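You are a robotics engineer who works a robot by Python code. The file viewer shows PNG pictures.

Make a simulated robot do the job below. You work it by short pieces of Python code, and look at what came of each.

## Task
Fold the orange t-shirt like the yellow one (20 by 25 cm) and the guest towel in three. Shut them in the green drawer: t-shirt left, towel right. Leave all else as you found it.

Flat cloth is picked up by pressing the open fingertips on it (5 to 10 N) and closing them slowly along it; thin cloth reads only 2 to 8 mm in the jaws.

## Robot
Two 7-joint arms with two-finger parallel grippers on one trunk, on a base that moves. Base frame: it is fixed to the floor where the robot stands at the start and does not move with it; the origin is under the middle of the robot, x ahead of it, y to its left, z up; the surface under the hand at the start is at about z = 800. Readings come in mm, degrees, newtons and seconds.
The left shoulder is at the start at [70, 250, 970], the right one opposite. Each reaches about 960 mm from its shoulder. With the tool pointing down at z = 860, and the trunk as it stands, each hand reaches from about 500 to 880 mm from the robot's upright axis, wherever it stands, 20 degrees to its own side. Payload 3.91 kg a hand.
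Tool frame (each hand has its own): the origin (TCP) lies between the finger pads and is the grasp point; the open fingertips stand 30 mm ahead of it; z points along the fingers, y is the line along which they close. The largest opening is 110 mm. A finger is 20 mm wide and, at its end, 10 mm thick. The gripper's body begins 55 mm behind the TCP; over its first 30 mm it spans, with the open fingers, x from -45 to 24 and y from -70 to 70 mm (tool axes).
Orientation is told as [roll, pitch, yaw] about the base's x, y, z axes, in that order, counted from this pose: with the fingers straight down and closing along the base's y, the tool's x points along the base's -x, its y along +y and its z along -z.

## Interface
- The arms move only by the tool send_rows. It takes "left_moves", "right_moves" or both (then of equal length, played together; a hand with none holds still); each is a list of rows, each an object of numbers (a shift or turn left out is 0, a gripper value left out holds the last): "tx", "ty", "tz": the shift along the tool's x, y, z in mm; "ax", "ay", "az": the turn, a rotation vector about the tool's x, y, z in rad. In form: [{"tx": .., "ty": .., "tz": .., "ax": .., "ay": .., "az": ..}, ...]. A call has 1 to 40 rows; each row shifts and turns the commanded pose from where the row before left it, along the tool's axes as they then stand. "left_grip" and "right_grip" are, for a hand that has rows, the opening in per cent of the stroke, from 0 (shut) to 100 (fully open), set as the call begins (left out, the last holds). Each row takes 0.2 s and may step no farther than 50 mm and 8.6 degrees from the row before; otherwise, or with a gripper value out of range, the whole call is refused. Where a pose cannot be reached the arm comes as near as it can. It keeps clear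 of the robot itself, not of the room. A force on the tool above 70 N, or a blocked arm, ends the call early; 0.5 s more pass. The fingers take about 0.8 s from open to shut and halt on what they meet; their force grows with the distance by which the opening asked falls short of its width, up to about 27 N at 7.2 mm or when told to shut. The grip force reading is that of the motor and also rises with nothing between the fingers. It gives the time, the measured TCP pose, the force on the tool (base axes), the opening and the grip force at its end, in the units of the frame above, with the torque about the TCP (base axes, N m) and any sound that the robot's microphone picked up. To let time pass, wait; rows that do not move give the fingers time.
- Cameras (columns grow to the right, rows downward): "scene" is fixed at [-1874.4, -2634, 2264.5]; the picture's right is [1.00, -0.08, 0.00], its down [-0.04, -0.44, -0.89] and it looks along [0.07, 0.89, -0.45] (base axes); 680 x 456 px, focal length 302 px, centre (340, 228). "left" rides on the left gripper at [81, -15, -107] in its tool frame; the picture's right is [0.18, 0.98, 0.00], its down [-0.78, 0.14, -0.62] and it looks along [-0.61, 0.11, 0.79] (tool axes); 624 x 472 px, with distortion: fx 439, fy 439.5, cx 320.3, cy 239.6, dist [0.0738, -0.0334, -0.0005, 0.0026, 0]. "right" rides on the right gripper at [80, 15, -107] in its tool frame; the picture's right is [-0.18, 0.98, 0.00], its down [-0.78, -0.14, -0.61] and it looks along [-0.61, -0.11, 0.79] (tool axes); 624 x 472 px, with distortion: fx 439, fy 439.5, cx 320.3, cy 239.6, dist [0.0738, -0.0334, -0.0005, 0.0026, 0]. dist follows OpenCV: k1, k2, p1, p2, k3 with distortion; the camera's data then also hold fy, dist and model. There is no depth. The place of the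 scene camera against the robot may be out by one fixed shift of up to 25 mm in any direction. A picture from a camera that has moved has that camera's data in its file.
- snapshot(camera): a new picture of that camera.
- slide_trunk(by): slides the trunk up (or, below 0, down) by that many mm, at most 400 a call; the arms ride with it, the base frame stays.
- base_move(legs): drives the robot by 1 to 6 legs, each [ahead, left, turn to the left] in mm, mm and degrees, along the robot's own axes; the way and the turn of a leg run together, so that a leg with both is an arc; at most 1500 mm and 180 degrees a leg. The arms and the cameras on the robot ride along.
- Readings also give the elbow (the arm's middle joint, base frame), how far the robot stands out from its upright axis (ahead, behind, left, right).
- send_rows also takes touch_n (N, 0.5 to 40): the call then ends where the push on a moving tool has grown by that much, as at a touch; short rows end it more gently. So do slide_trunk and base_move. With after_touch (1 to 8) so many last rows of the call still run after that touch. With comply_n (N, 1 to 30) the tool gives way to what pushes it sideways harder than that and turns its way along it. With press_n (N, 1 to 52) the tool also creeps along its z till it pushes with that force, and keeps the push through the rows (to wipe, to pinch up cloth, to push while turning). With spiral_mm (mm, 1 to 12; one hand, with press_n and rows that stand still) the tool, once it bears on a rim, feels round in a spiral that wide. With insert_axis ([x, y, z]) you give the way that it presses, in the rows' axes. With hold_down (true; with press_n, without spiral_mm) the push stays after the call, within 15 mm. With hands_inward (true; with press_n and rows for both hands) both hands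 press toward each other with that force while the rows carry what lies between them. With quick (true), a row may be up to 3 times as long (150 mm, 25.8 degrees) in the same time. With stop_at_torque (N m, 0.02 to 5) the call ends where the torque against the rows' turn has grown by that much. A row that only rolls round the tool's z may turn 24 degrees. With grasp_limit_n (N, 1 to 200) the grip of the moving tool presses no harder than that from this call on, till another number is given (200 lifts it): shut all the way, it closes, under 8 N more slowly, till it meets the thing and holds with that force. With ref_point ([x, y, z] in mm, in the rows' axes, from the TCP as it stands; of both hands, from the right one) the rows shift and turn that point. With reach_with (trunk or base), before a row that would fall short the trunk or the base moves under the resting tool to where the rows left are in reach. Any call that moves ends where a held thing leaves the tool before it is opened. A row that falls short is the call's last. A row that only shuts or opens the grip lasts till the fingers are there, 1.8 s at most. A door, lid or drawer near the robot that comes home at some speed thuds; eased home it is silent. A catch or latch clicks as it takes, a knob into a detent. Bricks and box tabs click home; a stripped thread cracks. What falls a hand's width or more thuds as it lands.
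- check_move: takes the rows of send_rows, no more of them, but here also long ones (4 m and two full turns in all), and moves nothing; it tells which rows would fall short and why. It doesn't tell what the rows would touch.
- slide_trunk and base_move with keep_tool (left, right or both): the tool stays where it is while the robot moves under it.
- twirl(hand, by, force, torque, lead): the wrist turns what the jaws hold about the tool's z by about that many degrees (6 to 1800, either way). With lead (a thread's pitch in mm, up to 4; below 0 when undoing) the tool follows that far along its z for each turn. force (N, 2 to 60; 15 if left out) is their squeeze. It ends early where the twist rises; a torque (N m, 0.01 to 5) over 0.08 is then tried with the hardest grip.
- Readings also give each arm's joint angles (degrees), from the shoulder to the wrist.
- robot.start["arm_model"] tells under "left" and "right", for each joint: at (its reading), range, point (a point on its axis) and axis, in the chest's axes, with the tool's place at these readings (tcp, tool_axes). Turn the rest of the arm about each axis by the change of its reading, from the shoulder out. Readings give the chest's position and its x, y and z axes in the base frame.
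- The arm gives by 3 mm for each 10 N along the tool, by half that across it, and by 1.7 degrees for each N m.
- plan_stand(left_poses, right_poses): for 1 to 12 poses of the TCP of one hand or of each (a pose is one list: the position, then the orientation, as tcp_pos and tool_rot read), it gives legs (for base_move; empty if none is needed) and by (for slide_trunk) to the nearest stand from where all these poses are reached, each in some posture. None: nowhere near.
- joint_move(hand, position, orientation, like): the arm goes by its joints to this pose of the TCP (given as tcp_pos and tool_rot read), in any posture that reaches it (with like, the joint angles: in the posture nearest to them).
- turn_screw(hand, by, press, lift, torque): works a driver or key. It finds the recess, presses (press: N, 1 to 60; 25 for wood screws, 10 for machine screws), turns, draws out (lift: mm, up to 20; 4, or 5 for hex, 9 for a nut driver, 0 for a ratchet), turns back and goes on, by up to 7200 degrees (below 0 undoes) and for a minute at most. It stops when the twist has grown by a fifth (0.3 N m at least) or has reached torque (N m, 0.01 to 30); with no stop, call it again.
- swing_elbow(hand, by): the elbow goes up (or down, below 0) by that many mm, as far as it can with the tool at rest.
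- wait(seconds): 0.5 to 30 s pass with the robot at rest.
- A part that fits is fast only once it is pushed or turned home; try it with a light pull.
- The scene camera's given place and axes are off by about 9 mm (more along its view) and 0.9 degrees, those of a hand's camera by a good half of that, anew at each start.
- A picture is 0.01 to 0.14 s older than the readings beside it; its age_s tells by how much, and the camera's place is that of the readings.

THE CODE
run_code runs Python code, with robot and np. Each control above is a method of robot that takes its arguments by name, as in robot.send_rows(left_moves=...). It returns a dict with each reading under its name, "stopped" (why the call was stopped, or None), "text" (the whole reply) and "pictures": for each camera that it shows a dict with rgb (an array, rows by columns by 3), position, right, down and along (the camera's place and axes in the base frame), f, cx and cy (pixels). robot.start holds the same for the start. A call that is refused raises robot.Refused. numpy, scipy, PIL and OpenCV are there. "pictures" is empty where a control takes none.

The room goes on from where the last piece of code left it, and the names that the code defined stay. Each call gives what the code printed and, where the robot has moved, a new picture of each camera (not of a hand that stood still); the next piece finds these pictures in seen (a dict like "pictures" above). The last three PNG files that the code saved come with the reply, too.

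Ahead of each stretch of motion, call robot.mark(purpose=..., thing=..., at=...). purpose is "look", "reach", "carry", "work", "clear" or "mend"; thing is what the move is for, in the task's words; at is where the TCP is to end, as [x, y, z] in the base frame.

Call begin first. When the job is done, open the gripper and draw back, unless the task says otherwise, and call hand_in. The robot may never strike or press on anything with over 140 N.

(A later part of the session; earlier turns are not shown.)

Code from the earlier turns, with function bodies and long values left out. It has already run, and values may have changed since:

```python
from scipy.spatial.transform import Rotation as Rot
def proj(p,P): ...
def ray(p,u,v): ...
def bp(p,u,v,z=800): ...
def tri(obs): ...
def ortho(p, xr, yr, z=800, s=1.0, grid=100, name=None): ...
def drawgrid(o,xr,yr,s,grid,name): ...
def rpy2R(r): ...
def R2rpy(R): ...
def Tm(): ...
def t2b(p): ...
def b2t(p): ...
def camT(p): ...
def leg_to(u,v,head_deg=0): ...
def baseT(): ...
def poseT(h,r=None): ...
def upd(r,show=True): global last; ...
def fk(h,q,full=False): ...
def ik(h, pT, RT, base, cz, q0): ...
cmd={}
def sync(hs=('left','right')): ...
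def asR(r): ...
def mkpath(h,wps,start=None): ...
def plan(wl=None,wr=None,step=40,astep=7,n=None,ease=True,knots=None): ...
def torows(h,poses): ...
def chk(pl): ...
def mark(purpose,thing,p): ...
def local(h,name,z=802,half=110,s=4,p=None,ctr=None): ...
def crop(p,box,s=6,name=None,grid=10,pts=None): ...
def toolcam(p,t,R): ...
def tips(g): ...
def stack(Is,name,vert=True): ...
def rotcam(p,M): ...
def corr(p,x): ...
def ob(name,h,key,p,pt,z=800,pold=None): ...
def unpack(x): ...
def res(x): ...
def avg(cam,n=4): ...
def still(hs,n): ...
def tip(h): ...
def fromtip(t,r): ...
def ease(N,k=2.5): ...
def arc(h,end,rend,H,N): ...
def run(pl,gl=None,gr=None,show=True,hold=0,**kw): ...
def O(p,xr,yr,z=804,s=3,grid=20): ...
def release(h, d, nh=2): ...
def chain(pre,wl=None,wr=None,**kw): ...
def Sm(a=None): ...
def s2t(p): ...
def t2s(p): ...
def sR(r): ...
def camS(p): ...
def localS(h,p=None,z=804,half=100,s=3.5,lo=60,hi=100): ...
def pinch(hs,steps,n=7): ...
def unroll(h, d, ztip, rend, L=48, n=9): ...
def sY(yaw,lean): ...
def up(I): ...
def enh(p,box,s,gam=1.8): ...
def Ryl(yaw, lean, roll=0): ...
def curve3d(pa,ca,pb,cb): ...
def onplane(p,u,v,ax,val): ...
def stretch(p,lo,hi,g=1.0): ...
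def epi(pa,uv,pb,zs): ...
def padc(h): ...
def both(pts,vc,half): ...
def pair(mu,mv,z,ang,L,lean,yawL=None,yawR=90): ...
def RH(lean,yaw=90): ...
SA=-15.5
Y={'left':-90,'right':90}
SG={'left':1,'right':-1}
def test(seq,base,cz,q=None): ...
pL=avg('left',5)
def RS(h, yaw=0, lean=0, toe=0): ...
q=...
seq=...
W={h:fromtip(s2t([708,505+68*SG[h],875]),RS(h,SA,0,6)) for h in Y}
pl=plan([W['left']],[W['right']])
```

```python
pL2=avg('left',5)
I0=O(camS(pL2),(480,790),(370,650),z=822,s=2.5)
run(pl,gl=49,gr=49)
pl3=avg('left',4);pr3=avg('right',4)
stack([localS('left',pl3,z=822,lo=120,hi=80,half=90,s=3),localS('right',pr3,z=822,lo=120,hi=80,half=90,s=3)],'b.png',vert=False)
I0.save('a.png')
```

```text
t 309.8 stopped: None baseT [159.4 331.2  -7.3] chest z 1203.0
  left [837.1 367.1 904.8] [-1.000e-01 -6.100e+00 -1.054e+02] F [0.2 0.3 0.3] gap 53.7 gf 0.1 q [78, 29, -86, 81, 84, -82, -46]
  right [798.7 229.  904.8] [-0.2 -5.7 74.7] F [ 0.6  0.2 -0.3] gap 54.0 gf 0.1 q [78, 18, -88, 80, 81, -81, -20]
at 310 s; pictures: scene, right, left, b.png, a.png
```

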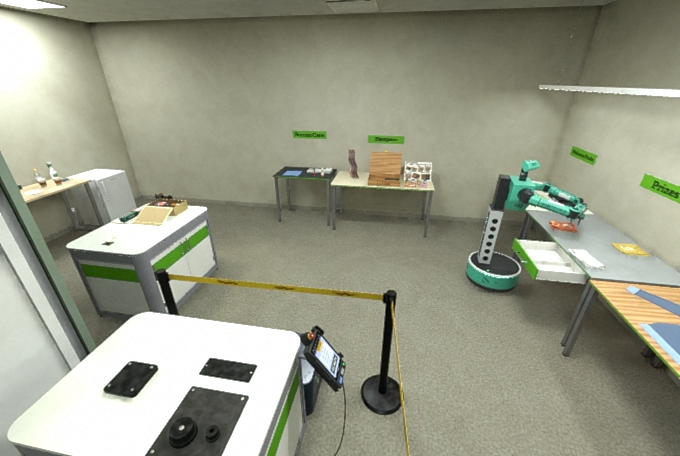

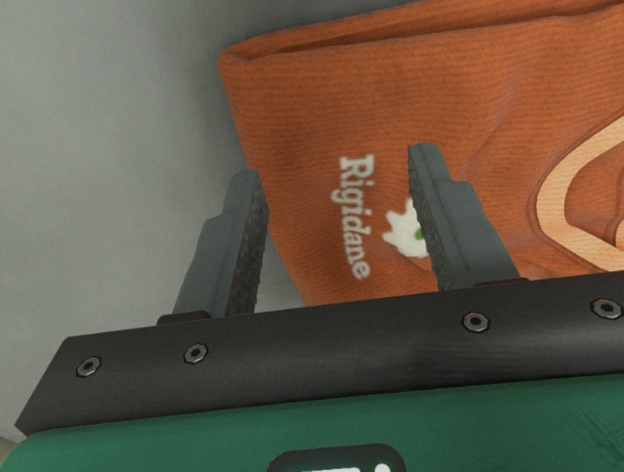

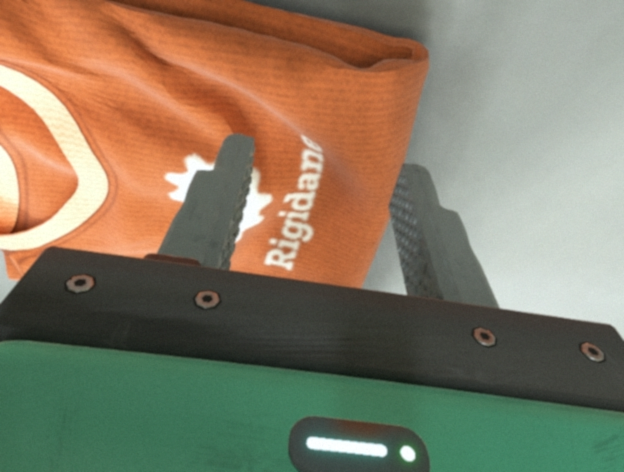

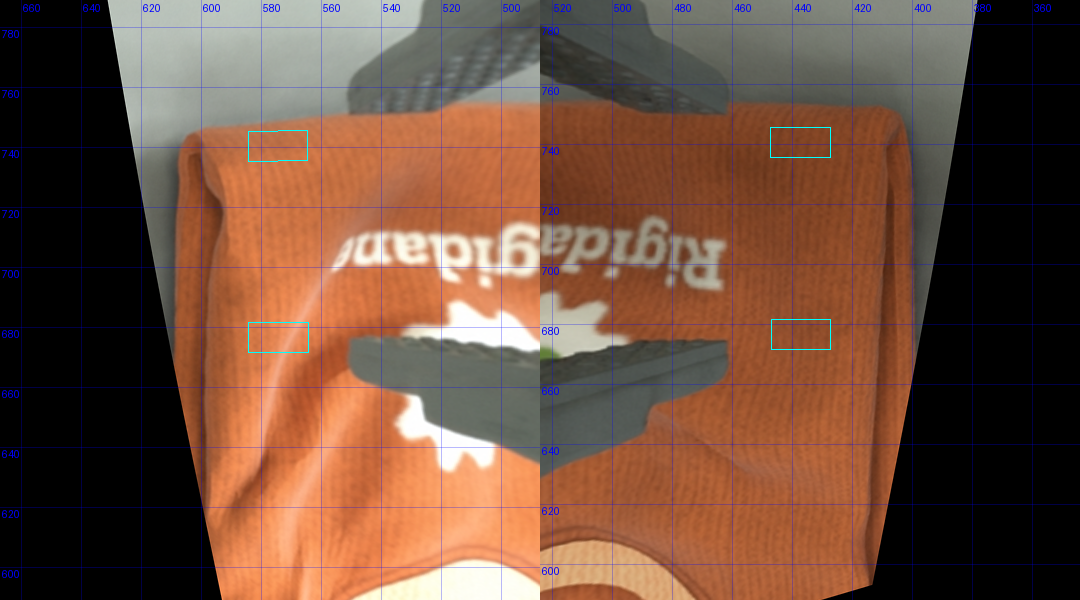

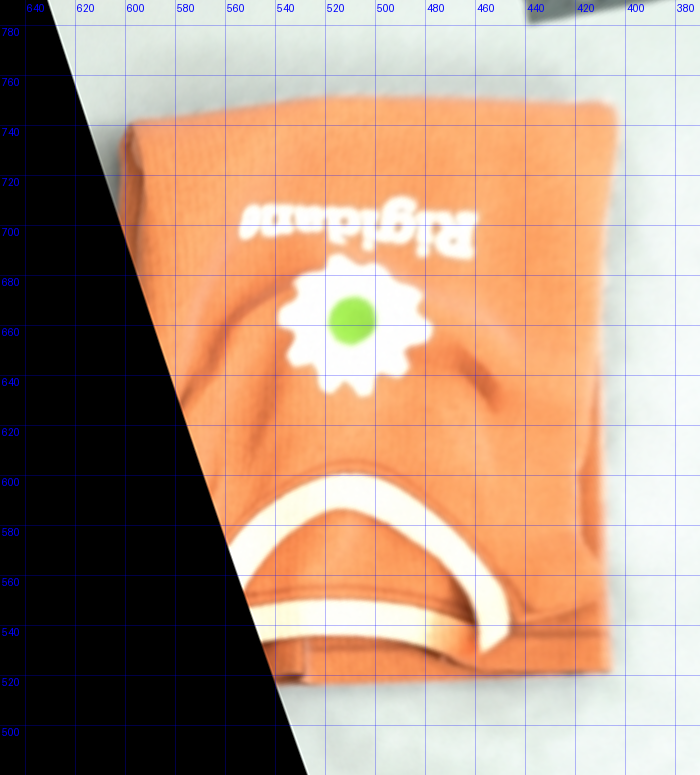

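```python
W={'left':fromtip(s2t([705,570,820]),RS('left',SA,0,6)),'right':fromtip(s2t([709,434,819]),RS('right',SA,0,6))}
mark('reach','orange t-shirt',W['left'][0])
pl=plan([W['left']],[W['right']],step=15)
run(pl,show=False)
r=run(still(Y,6),press_n=8)
for h in Y: print(h,t2s(tip(h)).round(1))
```

```text
t 312.7 stopped: None baseT [159.5 331.1  -7.3] chest z 1203.6
  left [832.8 364.2 842.4] [ 1.000e-01 -6.100e+00 -1.054e+02] F [0.5 1.5 5.9] gap 53.7 gf 0.1 q [73, 27, -89, 78, 81, -76, -47]
  right [799.4 226.  837. ] [-0.3 -5.7 74.8] F [ 0.2 -0.2  6.4] gap 54.0 gf 0.0 q [73, 17, -90, 76, 77, -76, -22]
left [705.3 570.3 812.6]
right [710.  434.4 807.1]
at 313 s; pictures: scene, right, left
```

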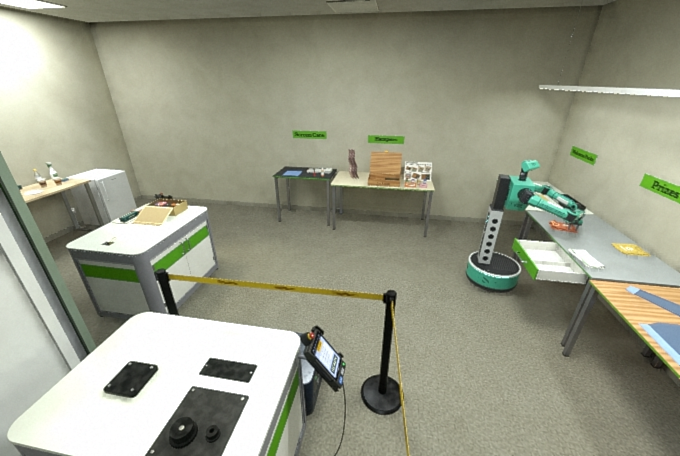

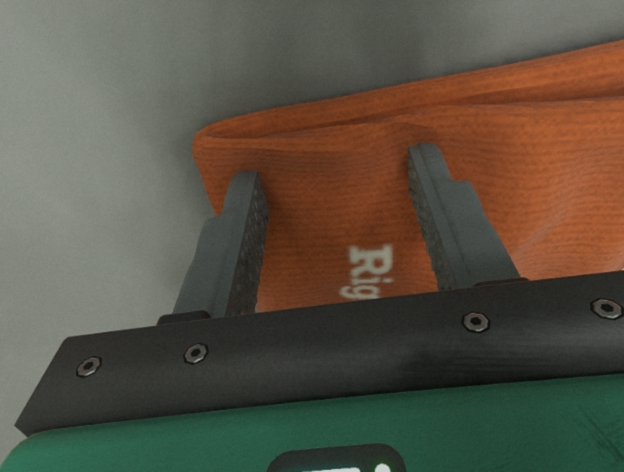

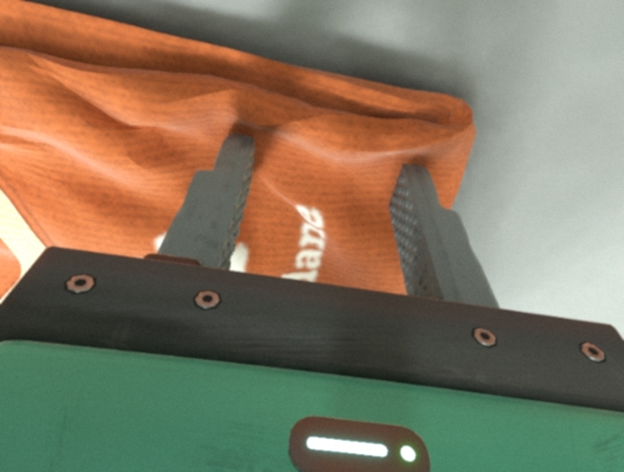

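```python
for i,g in enumerate([43,37,31,25,19,13,0]):
    lastone=g==0
    r=run(still(Y,4 if lastone else 2),gl=g,gr=g,press_n=8,show=lastone)
for h in Y: print(h,t2s(tip(h)).round(1))
```

```text
note: ['stopped in row 2 (left hand): the held thing left the tool; the commanded pose is now the measured one']
  note: ['stopped in row 1 (left hand): the held thing left the tool; the commanded pose is now the measured one']
t 325.3 stopped: None baseT [159.4 331.2  -7.3] chest z 1203.4
  left [834.1 361.2 842.5] [   0.3   -6.2 -105.3] F [-0.   1.6  7.9] gap 8.4 gf 13.1 q [73, 27, -88, 78, 81, -76, -47]
  right [800.  227.  837.6] [ 0.  -5.8 74.5] F [-0.7 -0.5  8. ] gap 10.0 gf 26.0 q [73, 16, -89, 76, 77, -76, -22]
left [707.4 567.7 812.7]
right [710.3 435.5 807.8]
at 325 s; pictures: scene, right, left
```

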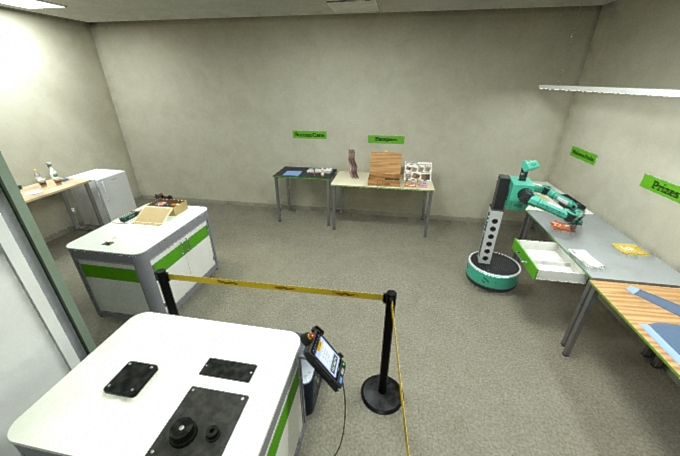

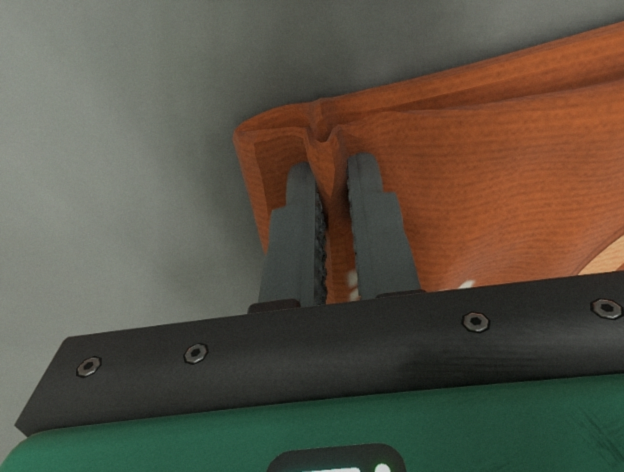

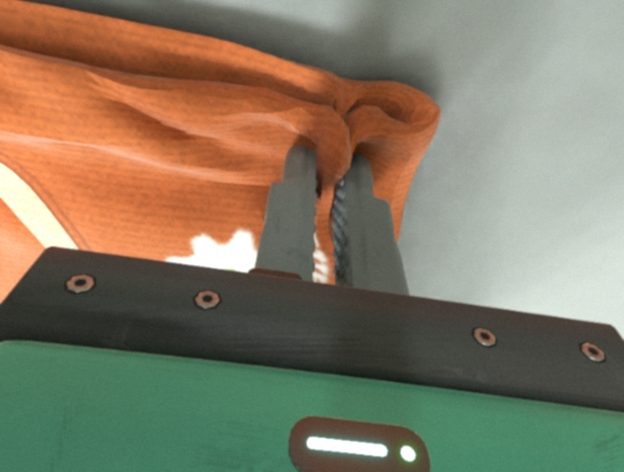

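```python
pl4=avg('left',5);pr4=avg('right',5)
stack([crop(pl4,(220,50,460,290),s=3,grid=0),crop(stretch(pr4,0,190),(210,60,450,300),s=3,grid=0)],'a.png',vert=False)
r=robot.snapshot(camera='left'); print([ (k,v) for k,v in r.items() if k not in ('pictures',)])
```

```text
[('stopped', None), ('text', 'taken'), ('taken', '')]
at 325 s; pictures: a.png
```

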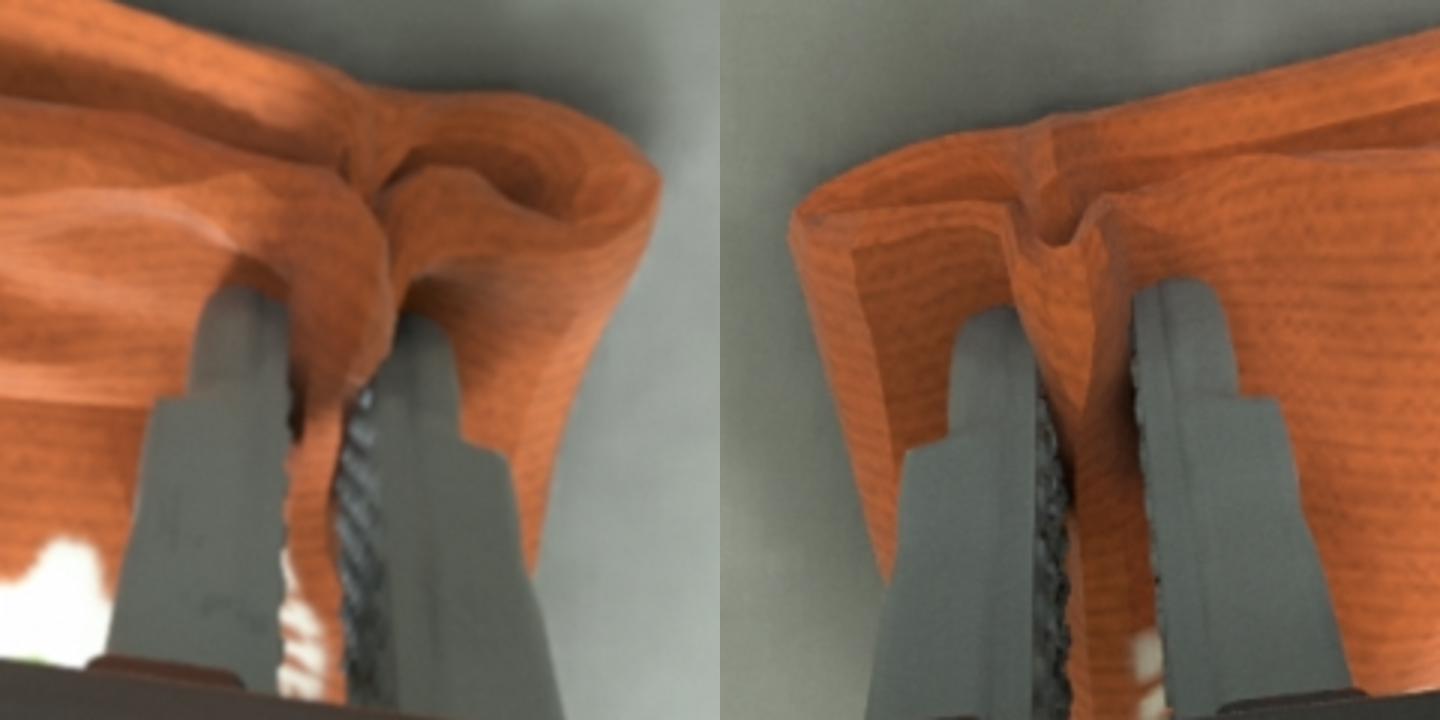

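```python
sync()
W={h:fromtip(s2t([705,502+67*SG[h],880]),RS(h,SA,0,6)) for h in Y}
mark('carry','orange t-shirt',s2t([660,570,1070]))
pl=plan([W['left']],[W['right']],step=12)
r=run(pl,gl=0,gr=0)
```

```text
t 327.5 stopped: None baseT [159.4 331.2  -7.3] chest z 1203.4
  left [831.6 362.2 905.6] [   0.    -5.8 -105.4] F [ 0.1 -0.1  0.1] gap 8.1 gf 13.3 q [77, 29, -86, 82, 83, -82, -45]
  right [795.  228.1 905.7] [ 0.1 -5.8 74.5] F [ 0.4  0.1 -0.9] gap 9.7 gf 25.3 q [77, 18, -86, 81, 80, -82, -20]
at 328 s; pictures: scene, right, left
```

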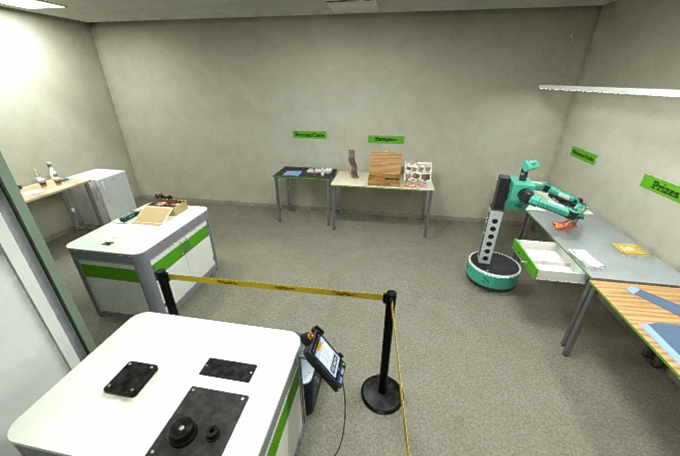

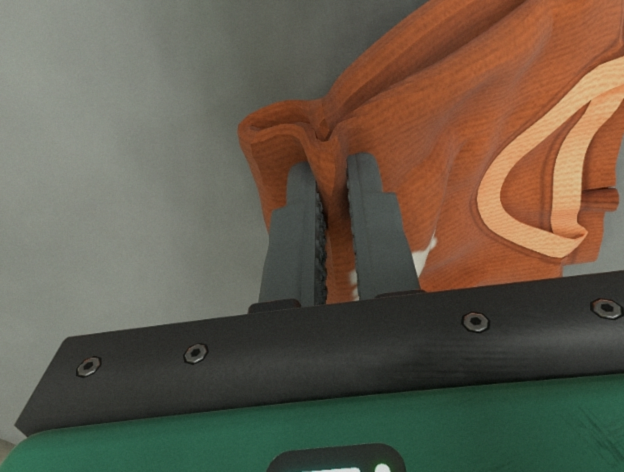

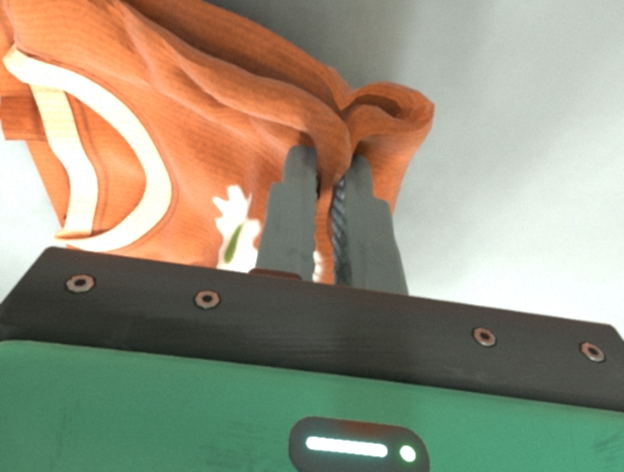

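```python
def pair(c,yaw,half=67,lean=0,toe=6):
    d=np.array([-np.sin(np.radians(yaw)),np.cos(np.radians(yaw)),0])
    return {h:fromtip(np.asarray(c,float)+SG[h]*half*d,RS(h,yaw,lean,toe)) for h in Y}
def planp(ws,**kw): return plan([w['left'] for w in ws],[w['right'] for w in ws],**kw)
ws=[pair(s2t([690,502,955]),SA),pair(s2t([668,502,1005]),-13),pair(s2t([645,502,1045]),-7.3)]
pl=planp(ws,step=16); chk(pl)
r=run(pl,gl=0,gr=0,hold=2)
ps=avg('scene',4); crop(ps,(535,180,615,250),s=10,name='a.png',grid=0)
```

```text
check: every row is in reach
t 330.8 stopped: None baseT [159.5 331.1  -7.3] chest z 1204.4
  left [ 764.3  380.3 1070.8] [  0.   -5.8 -97.3] F [ 0.4  0.2 -0.1] gap 8.1 gf 13.2 q [89, 36, -80, 100, 93, -94, -26]
  right [ 747.   241.8 1070.8] [-0.  -5.8 82.8] F [ 0.4  0.4 -0.7] gap 9.7 gf 25.2 q [88, 20, -79, 92, 90, -94, -19]
at 332 s; pictures: scene, right, left, a.png
```

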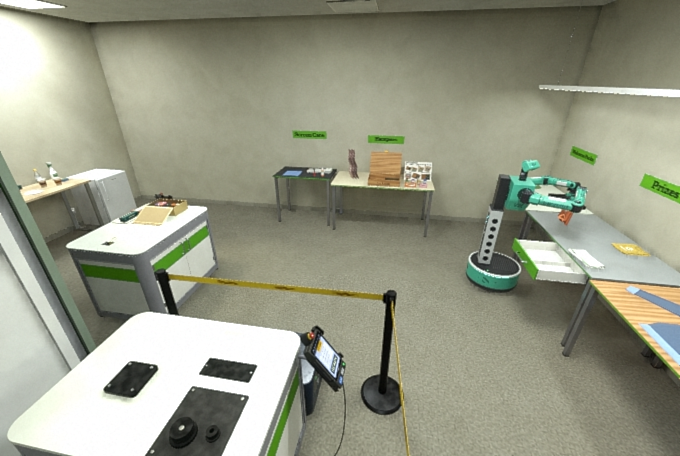

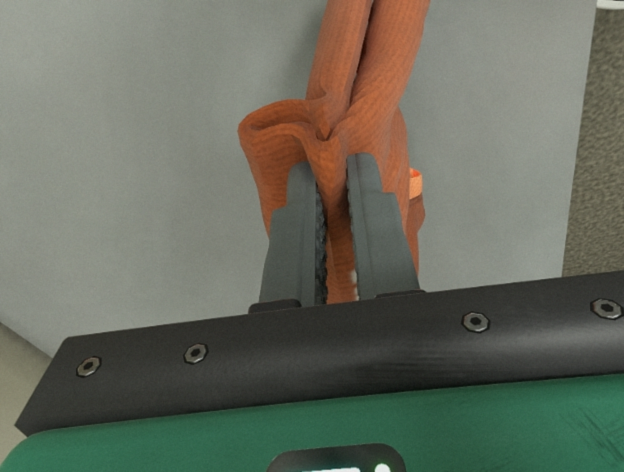

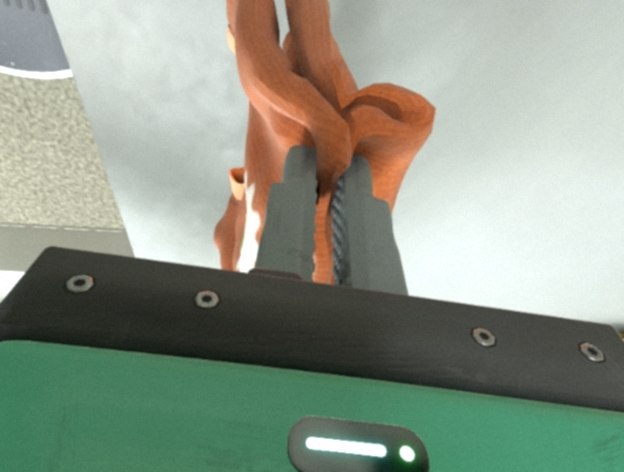

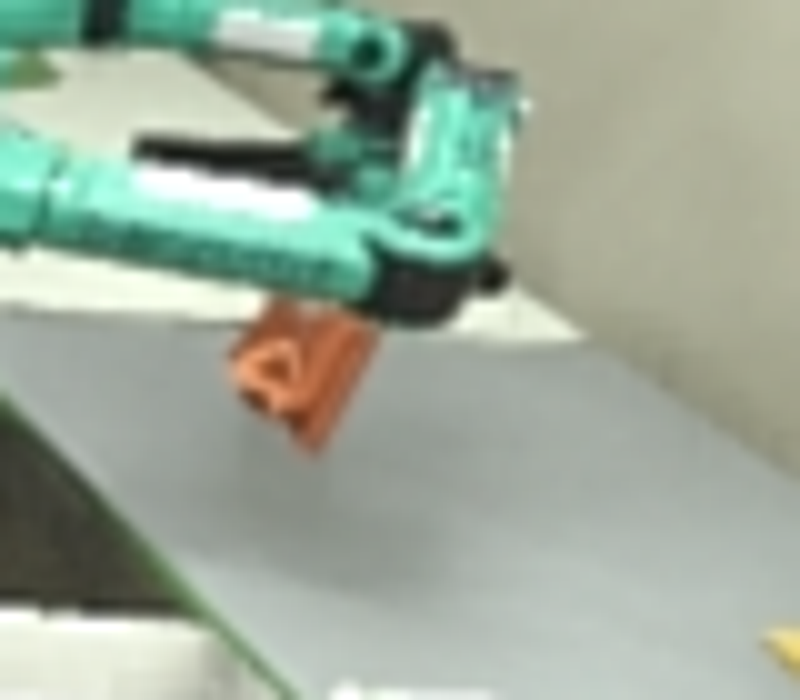

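```python
mark('carry','orange t-shirt',[395,-95,1071])
r=upd(robot.base_move(legs=[leg_to(-200,-220,0)]),True); sync()
for h in Y: print(h,tip(h).round(1))
```

```text
t 335.9 stopped: None baseT [-185.9 -216.5    1.1] chest z 1204.4
  left [ 404.3  -75.9 1070.9] [ -0.   -5.8 -88.7] F [ 0.1  0.2 -0.1] gap 8.1 gf 12.5 q [89, 36, -80, 100, 93, -94, -26]
  right [ 408.  -215.3 1071.1] [-0.1 -5.8 91.5] F [-0.   0.5 -0.6] gap 9.5 gf 24.8 q [88, 20, -79, 92, 90, -94, -18]
left [ 404.4  -79.  1041.1]
right [ 408.  -212.3 1041.3]
at 336 s; pictures: scene, right, left
```

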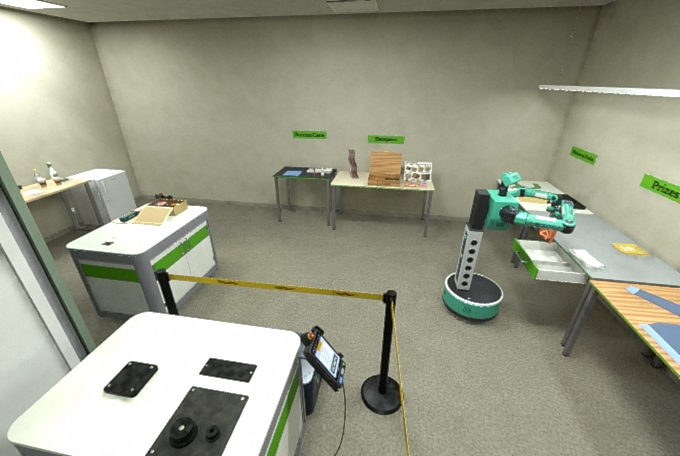

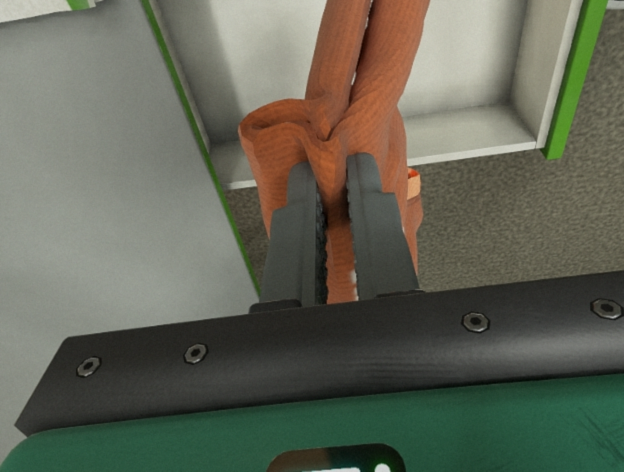

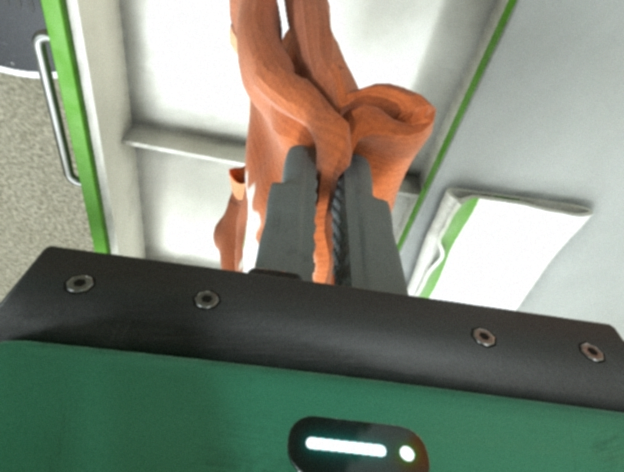

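```python
pl5=avg('left',4);pr5=avg('right',4);ps=avg('scene',6)
print('R: left wall floor edge',bp(pr5,420,117,674).round(),bp(pr5,510,103,674).round())
print('R: left wall top',bp(pr5,420,157,762).round(),bp(pr5,533,142,762).round())
print('R: table edge',bp(pr5,150,2,800).round(),bp(pr5,250,290,800).round())
print('L: divider',bp(pl5,135,125,674).round(),bp(pl5,128,142,718).round(),bp(pl5,240,165,718).round())
print('L: table edge',bp(pl5,515,5,800).round(),bp(pl5,402,245,800).round())
print('L: front wall',bp(pl5,122,30,674).round(),bp(pl5,146,240,674).round())
print('collar', tri([(pl5,237,172),(pr5,412,175)]))
I=crop(ps,(515,200,585,270),s=12,grid=5,pts=[proj(ps,[405,v,z]) for v in (-45,-245) for z in (1040,900,860,820)]+[proj(ps,x) for x in ([549,-300,800],[549,0,800],[170,10,775],[170,-580,775])]); I.save('a.png')
print(onplane(pl5,237,172,1,-100),onplane(pl5,237,172,1,-195),onplane(pr5,415,178,1,-100))
```

```text
R: left wall floor edge [308. -18. 674.] [201. -18. 674.]
R: left wall top [324. -21. 762.] [206. -20. 762.]
R: table edge [ 538. -220.  800.] [551. 126. 800.]
L: divider [ 200. -315.  674.] [ 206. -311.  718.] [ 339. -313.  718.]
L: table edge [543. -64. 800.] [ 544. -325.  800.]
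L: front wall [ 197. -200.  674.] [ 199. -522.  674.]
collar (array([ 364.73726717, -146.70001651,  957.78037009]), [array([2.5, 0.2]), array([ 2.5, -0.2])])
[ 370.45429895 -100.         1021.13136963] [ 355.87965087 -195.          892.83623737] [ 354.10467035 -100.          900.42141782]
at 337 s; pictures: a.png
```

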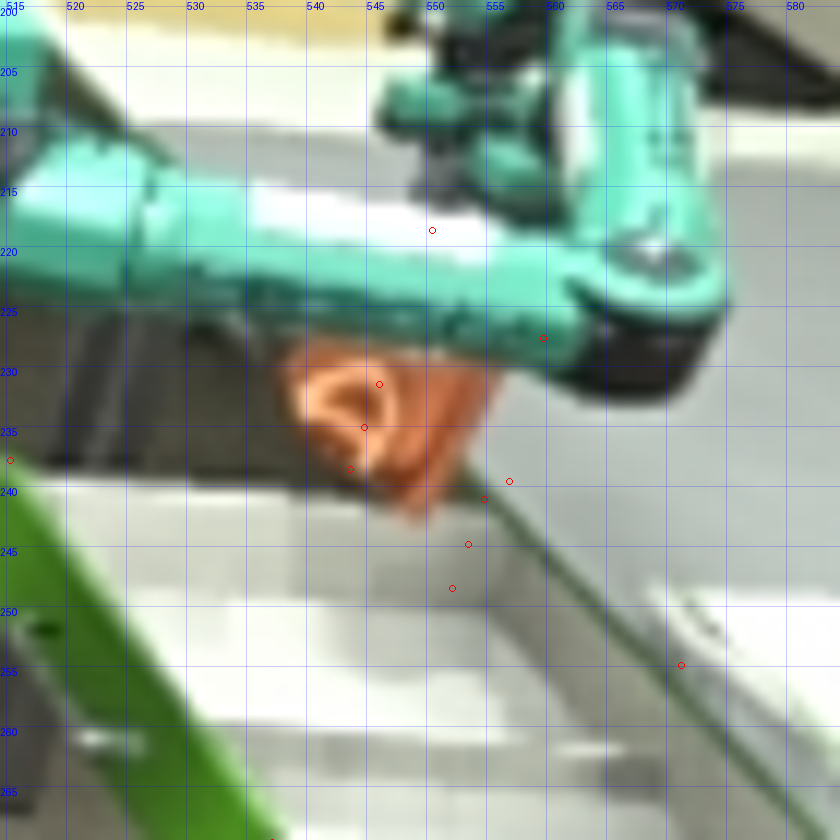

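```python
vc=-167
mark('carry','orange t-shirt',[452,vc+67,724])
pa=planp([pair([320,-158,960],0.5),pair([268,vc,885],0),pair([264,vc,862],0)],step=26)
ws=[pair([285,vc,838],0),pair([322,vc,815],0),pair([400,vc,752],0),pair([452,vc,697],0)]
pl=chain(pa,[w['left'] for w in ws],[w['right'] for w in ws],step=15)
print(len(pl['left'])); c=chk(pl)
if 'every row' in c['text']:
    r=run(pl,gl=0,gr=0)
    ps=avg('scene',4); crop(ps,(505,215,605,290),s=10,name='a.png',grid=0)
```

```text
32
check: every row is in reach
t 344.2 stopped: None baseT [-185.8 -216.3    1.1] chest z 1204.4
  left [451.9 -96.6 726.9] [ -0.2  -6.  -90.1] F [0.1 0.5 0.5] gap 8.1 gf 12.0 q [64, 24, -91, 73, 74, -67, -40]
  right [ 451.8 -237.   726.4] [ 0.  -5.8 90.2] F [-0.2  0.7  0. ] gap 9.2 gf 24.2 q [64, 15, -92, 68, 73, -68, -33]
at 344 s; pictures: scene, right, left, a.png
```

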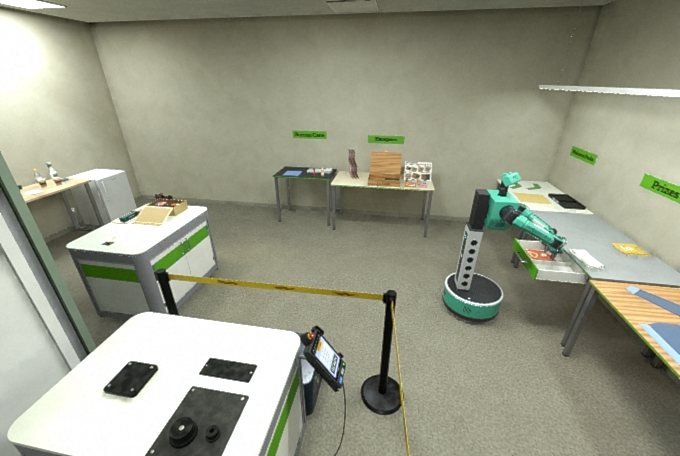

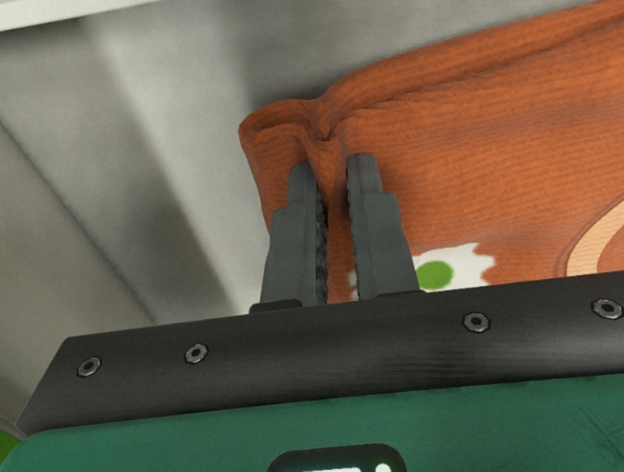

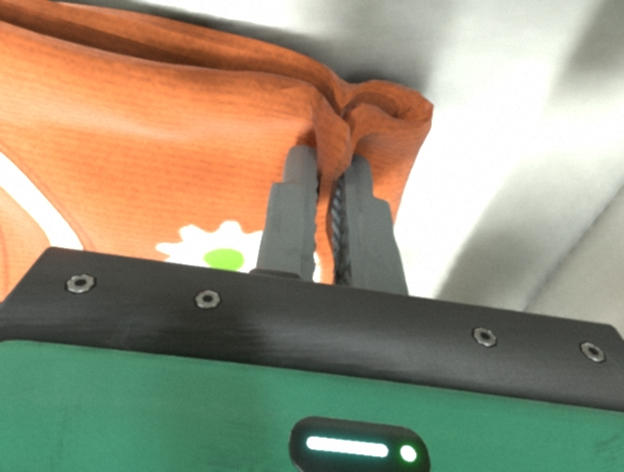

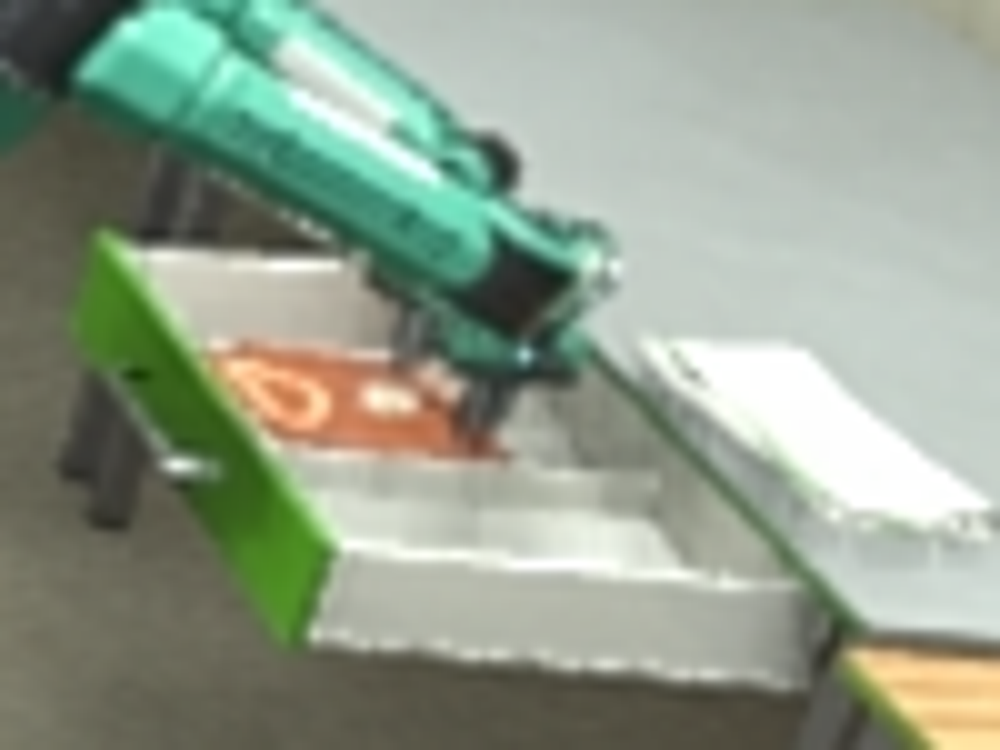

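```python
mark('carry','orange t-shirt',[452,vc+70,714])
w=pair([452,vc,687],0)
run(planp([w],step=8),show=False,touch_n=4)
r=run(still(Y,5),press_n=3)
for h in Y: print(h,tip(h).round(1))
```

```text
t 346.9 stopped: None baseT [-185.8 -216.3    1.1] chest z 1204.4
  left [451.7 -97.1 717.3] [ -0.1  -6.  -90. ] F [0.2 0.6 2.6] gap 8.1 gf 12.6 q [63, 23, -91, 71, 74, -67, -41]
  right [ 452.  -236.9  714.7] [ 0.  -5.8 90.2] F [0.3 0.1 1.8] gap 9.2 gf 23.9 q [64, 15, -93, 67, 72, -67, -34]
left [ 451.7 -100.2  687.5]
right [ 452.  -233.9  684.9]
at 347 s; pictures: scene, right, left
```

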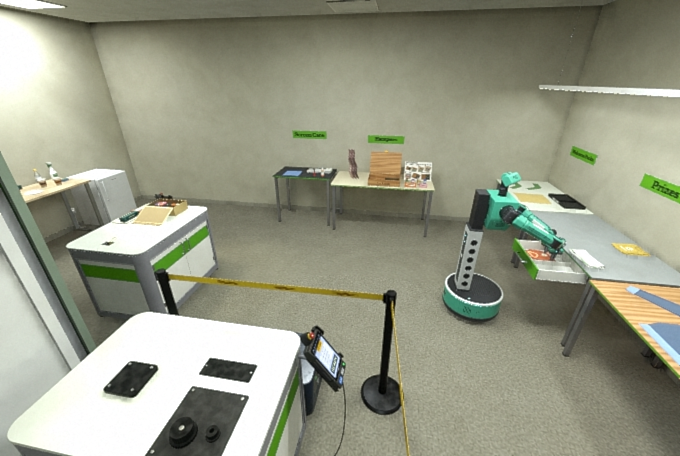

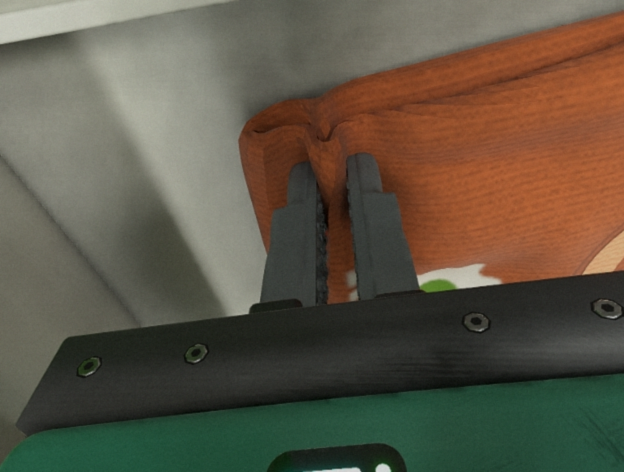

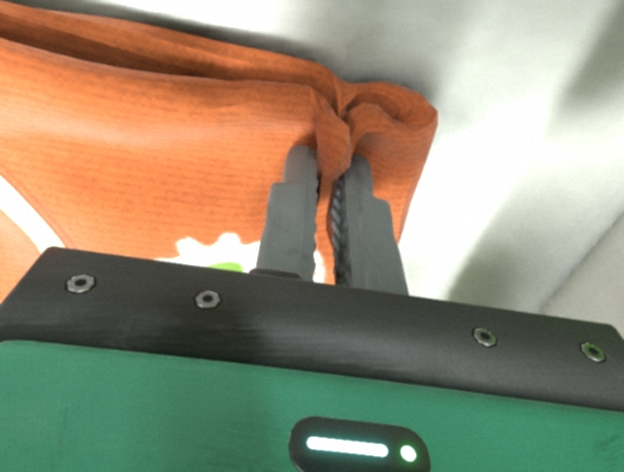

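```python
mark('clear','orange t-shirt',[460,vc+70,716])
for i,g in enumerate([20,30,40,50]):
    pl={h:[(cmd[h][0]+np.array([k*1.0,0,0]),cmd[h][1]) for k in (1,2)] for h in Y}
    r=run(pl,gl=g,gr=g,press_n=3,show=(g==50))
```

```text
t 350.6 stopped: None baseT [-185.8 -216.3    1.1] chest z 1204.4
  left [459.7 -96.8 715.9] [ -0.2  -6.  -90. ] F [-0.7  0.3  2.7] gap 54.5 gf 0.1 q [63, 22, -91, 69, 74, -67, -42]
  right [ 459.8 -236.5  712. ] [-0.2 -5.9 89.8] F [-0.2 -0.1  1.7] gap 55.1 gf 0.0 q [63, 14, -92, 65, 73, -66, -35]
at 351 s; pictures: scene, right, left
```

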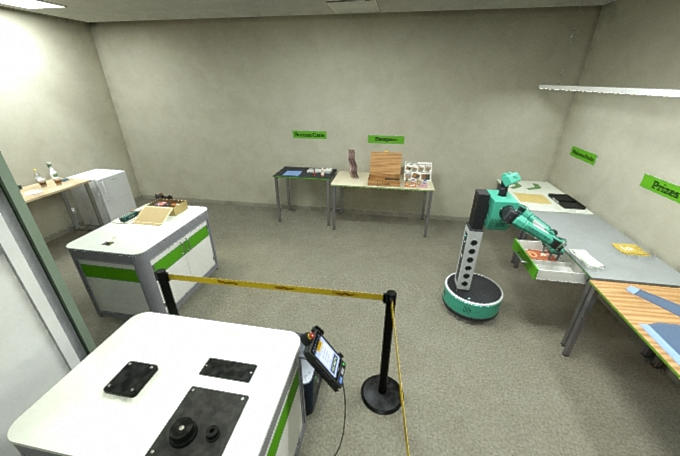

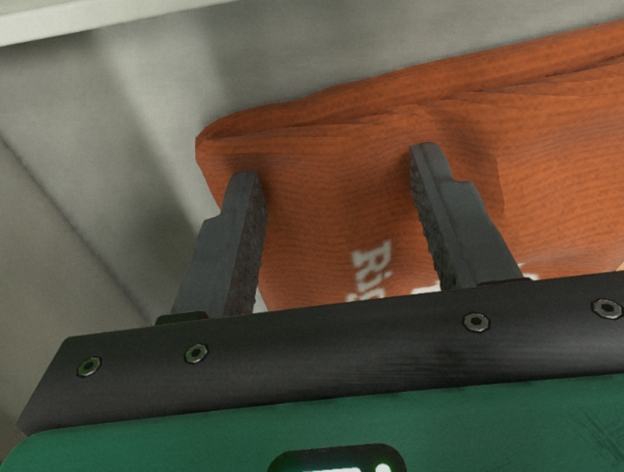

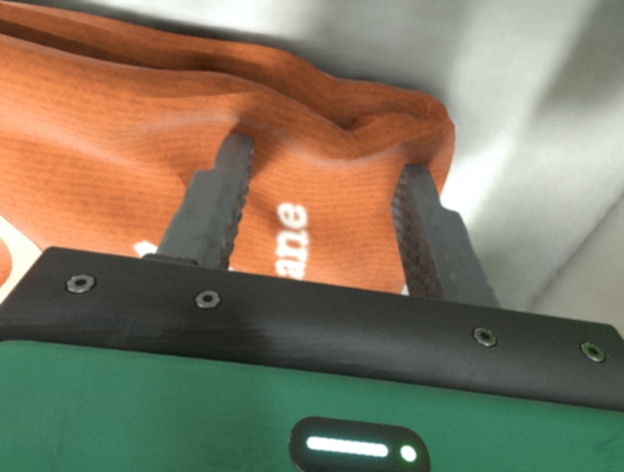

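```python
def pairT(c,yaw,half=90,roll=7,lean=0):
    d=np.array([-np.sin(np.radians(yaw)),np.cos(np.radians(yaw)),0])
    return {h:fromtip(np.asarray(c,float)+SG[h]*half*d,RS(h,yaw,lean,-SG[h]*roll)) for h in Y}
q=test([('pick',pairT([612,-370,808],0)),('up',pairT([590,-380,930],0)),('turn',pairT([470,-440,900],-45)),('touch',pairT([372,-505,760],-90)),('laid',pairT([372,-405,682],-90))],(-100,-400,0),1204)
mark('clear','orange t-shirt',[420,-80,960])
ws=[pair([456,vc,730],0),pair([440,vc,830],0,half=75,toe=3),pairT([420,-170,930],0)]
pl=planp(ws,step=30); chk(pl)
r=run(pl)
pl6=avg('left',4);pr6=avg('right',4)
stack([O(pl6,(190,560),(-330,0),z=692,s=2),O(pr6,(190,560),(-330,0),z=692,s=2)],'a.png',vert=False)
```

```text
pick left err 0.0 margin 32 [75, 16, -92, 61, 76, -83, -43] elbow [ 345.  -59. 1105.]
pick right err 0.0 margin 38 [72, 15, -86, 60, 81, -76, -45] elbow [ 341. -734. 1090.]
up left err 0.0 margin 22 [84, 19, -89, 72, 80, -93, -37] elbow [ 349.  -34. 1164.]
up right err 0.0 margin 30 [81, 21, -83, 74, 85, -85, -38] elbow [ 342. -775. 1147.]
turn left err 0.0 margin 27 [83, 15, -93, 83, 77, -88, -67] elbow [ 355.  -62. 1154.]
turn right err 0.0 margin 27 [70, 38, -81, 116, 71, -88, 31] elbow [ 278. -877. 1099.]
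touch left err 0.0 margin 24 [73, 1, -103, 77, 69, -73, -98] elbow [ 349. -160. 1084.]
touch right err 0.0 margin 19 [46, 37, -84, 125, 43, -92, 85] elbow [ 208. -873.  978.]
laid left err 0.0 margin 35 [68, 12, -107, 81, 64, -65, -101] elbow [ 333.  -83. 1054.]
laid right err 0.0 margin 27 [42, 21, -89, 108, 36, -88, 88] elbow [ 222. -774.  923.]
check: every row is in reach
t 353.3 stopped: None baseT [-185.8 -216.3    1.1] chest z 1204.2
  left [419.4 -83.5 960. ] [  0.3   7.  -90. ] F [-0.   0.4  0.5] gap 54.5 gf 0.0 q [83, 29, -88, 94, 80, -95, -26]
  right [ 421.5 -264.   959.5] [ 0.3 -6.9 90.1] F [ 0.3  0.5 -0.2] gap 55.4 gf 0.1 q [79, 27, -83, 93, 83, -86, -23]
at 353 s; pictures: scene, right, left, a.png
```

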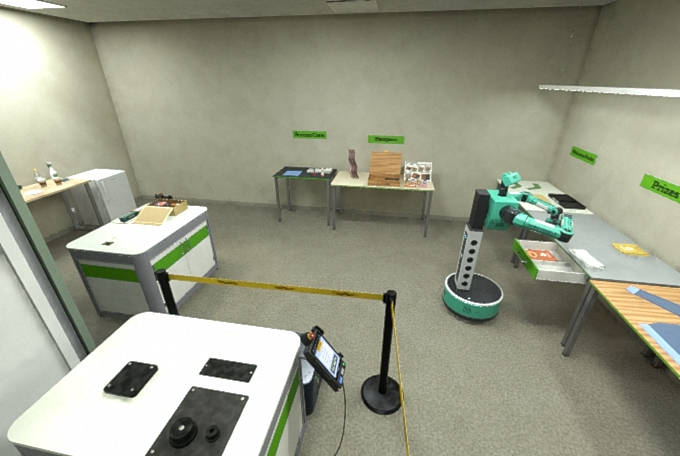

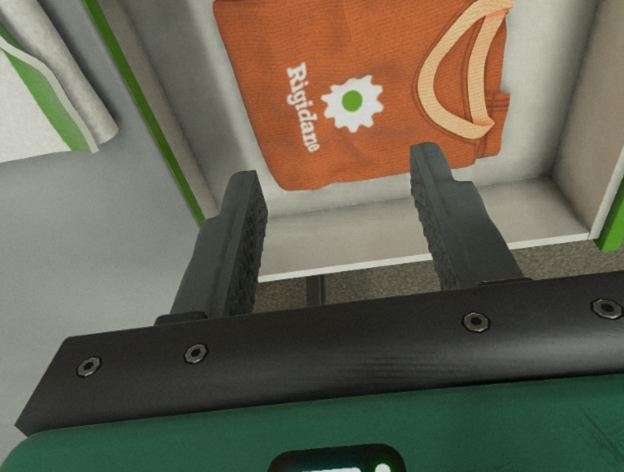

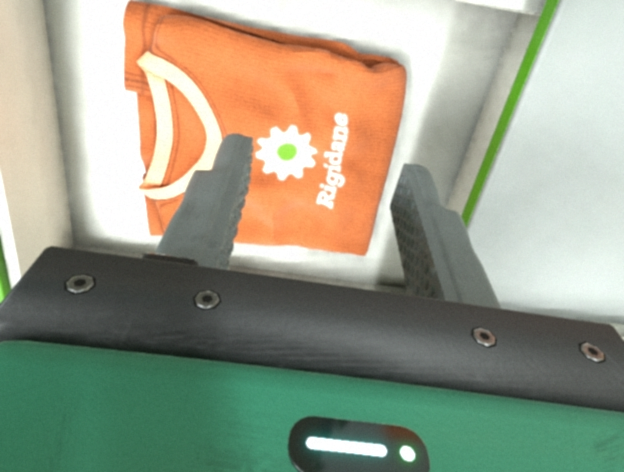

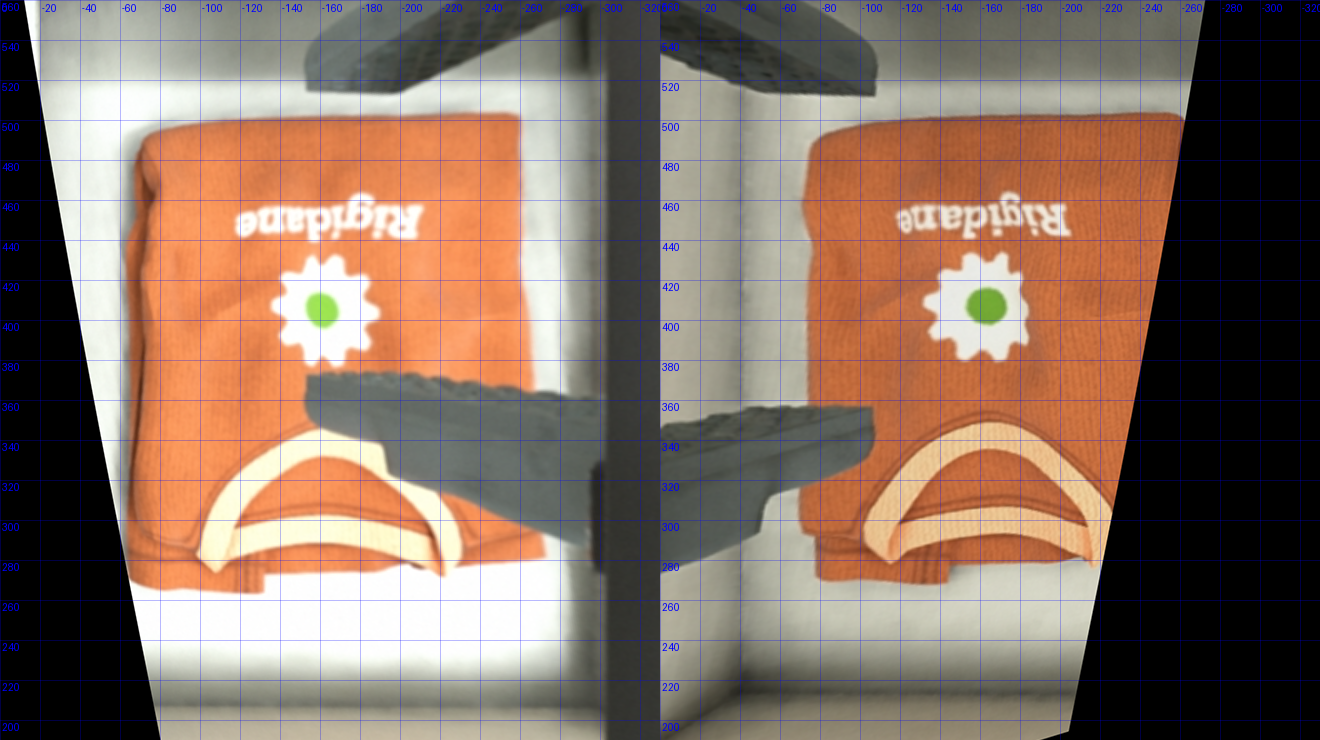

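```python
mark('reach','guest towel',[506,-280,960])
r=upd(robot.base_move(legs=[leg_to(-95,-405,0)]),True); sync()
pl7=avg('left',4);pr7=avg('right',4)
stack([O(pl7,(500,760),(-580,-180),z=810,s=2.2),O(pr7,(500,760),(-580,-180),z=810,s=2.2)],'a.png')
stack([O(pl7,(170,600),(-640,-280),z=674,s=1.8),O(pl7,(170,600),(-640,-280),z=762,s=1.8)],'b.png',vert=False)
```

```text
t 355.3 stopped: None baseT [-9.710e+01 -4.033e+02 -3.000e-01] chest z 1204.0
  left [ 513.6 -287.2  958.9] [  0.2   7.  -91.4] F [0.4 0.5 0.5] gap 54.5 gf 0.0 q [83, 29, -88, 94, 80, -95, -26]
  right [ 510.8 -467.8  958.9] [ 0.5 -7.1 88.6] F [ 0.5  0.5 -0.1] gap 55.4 gf 0.1 q [79, 27, -83, 93, 84, -86, -23]
at 355 s; pictures: scene, right, left, a.png, b.png
```

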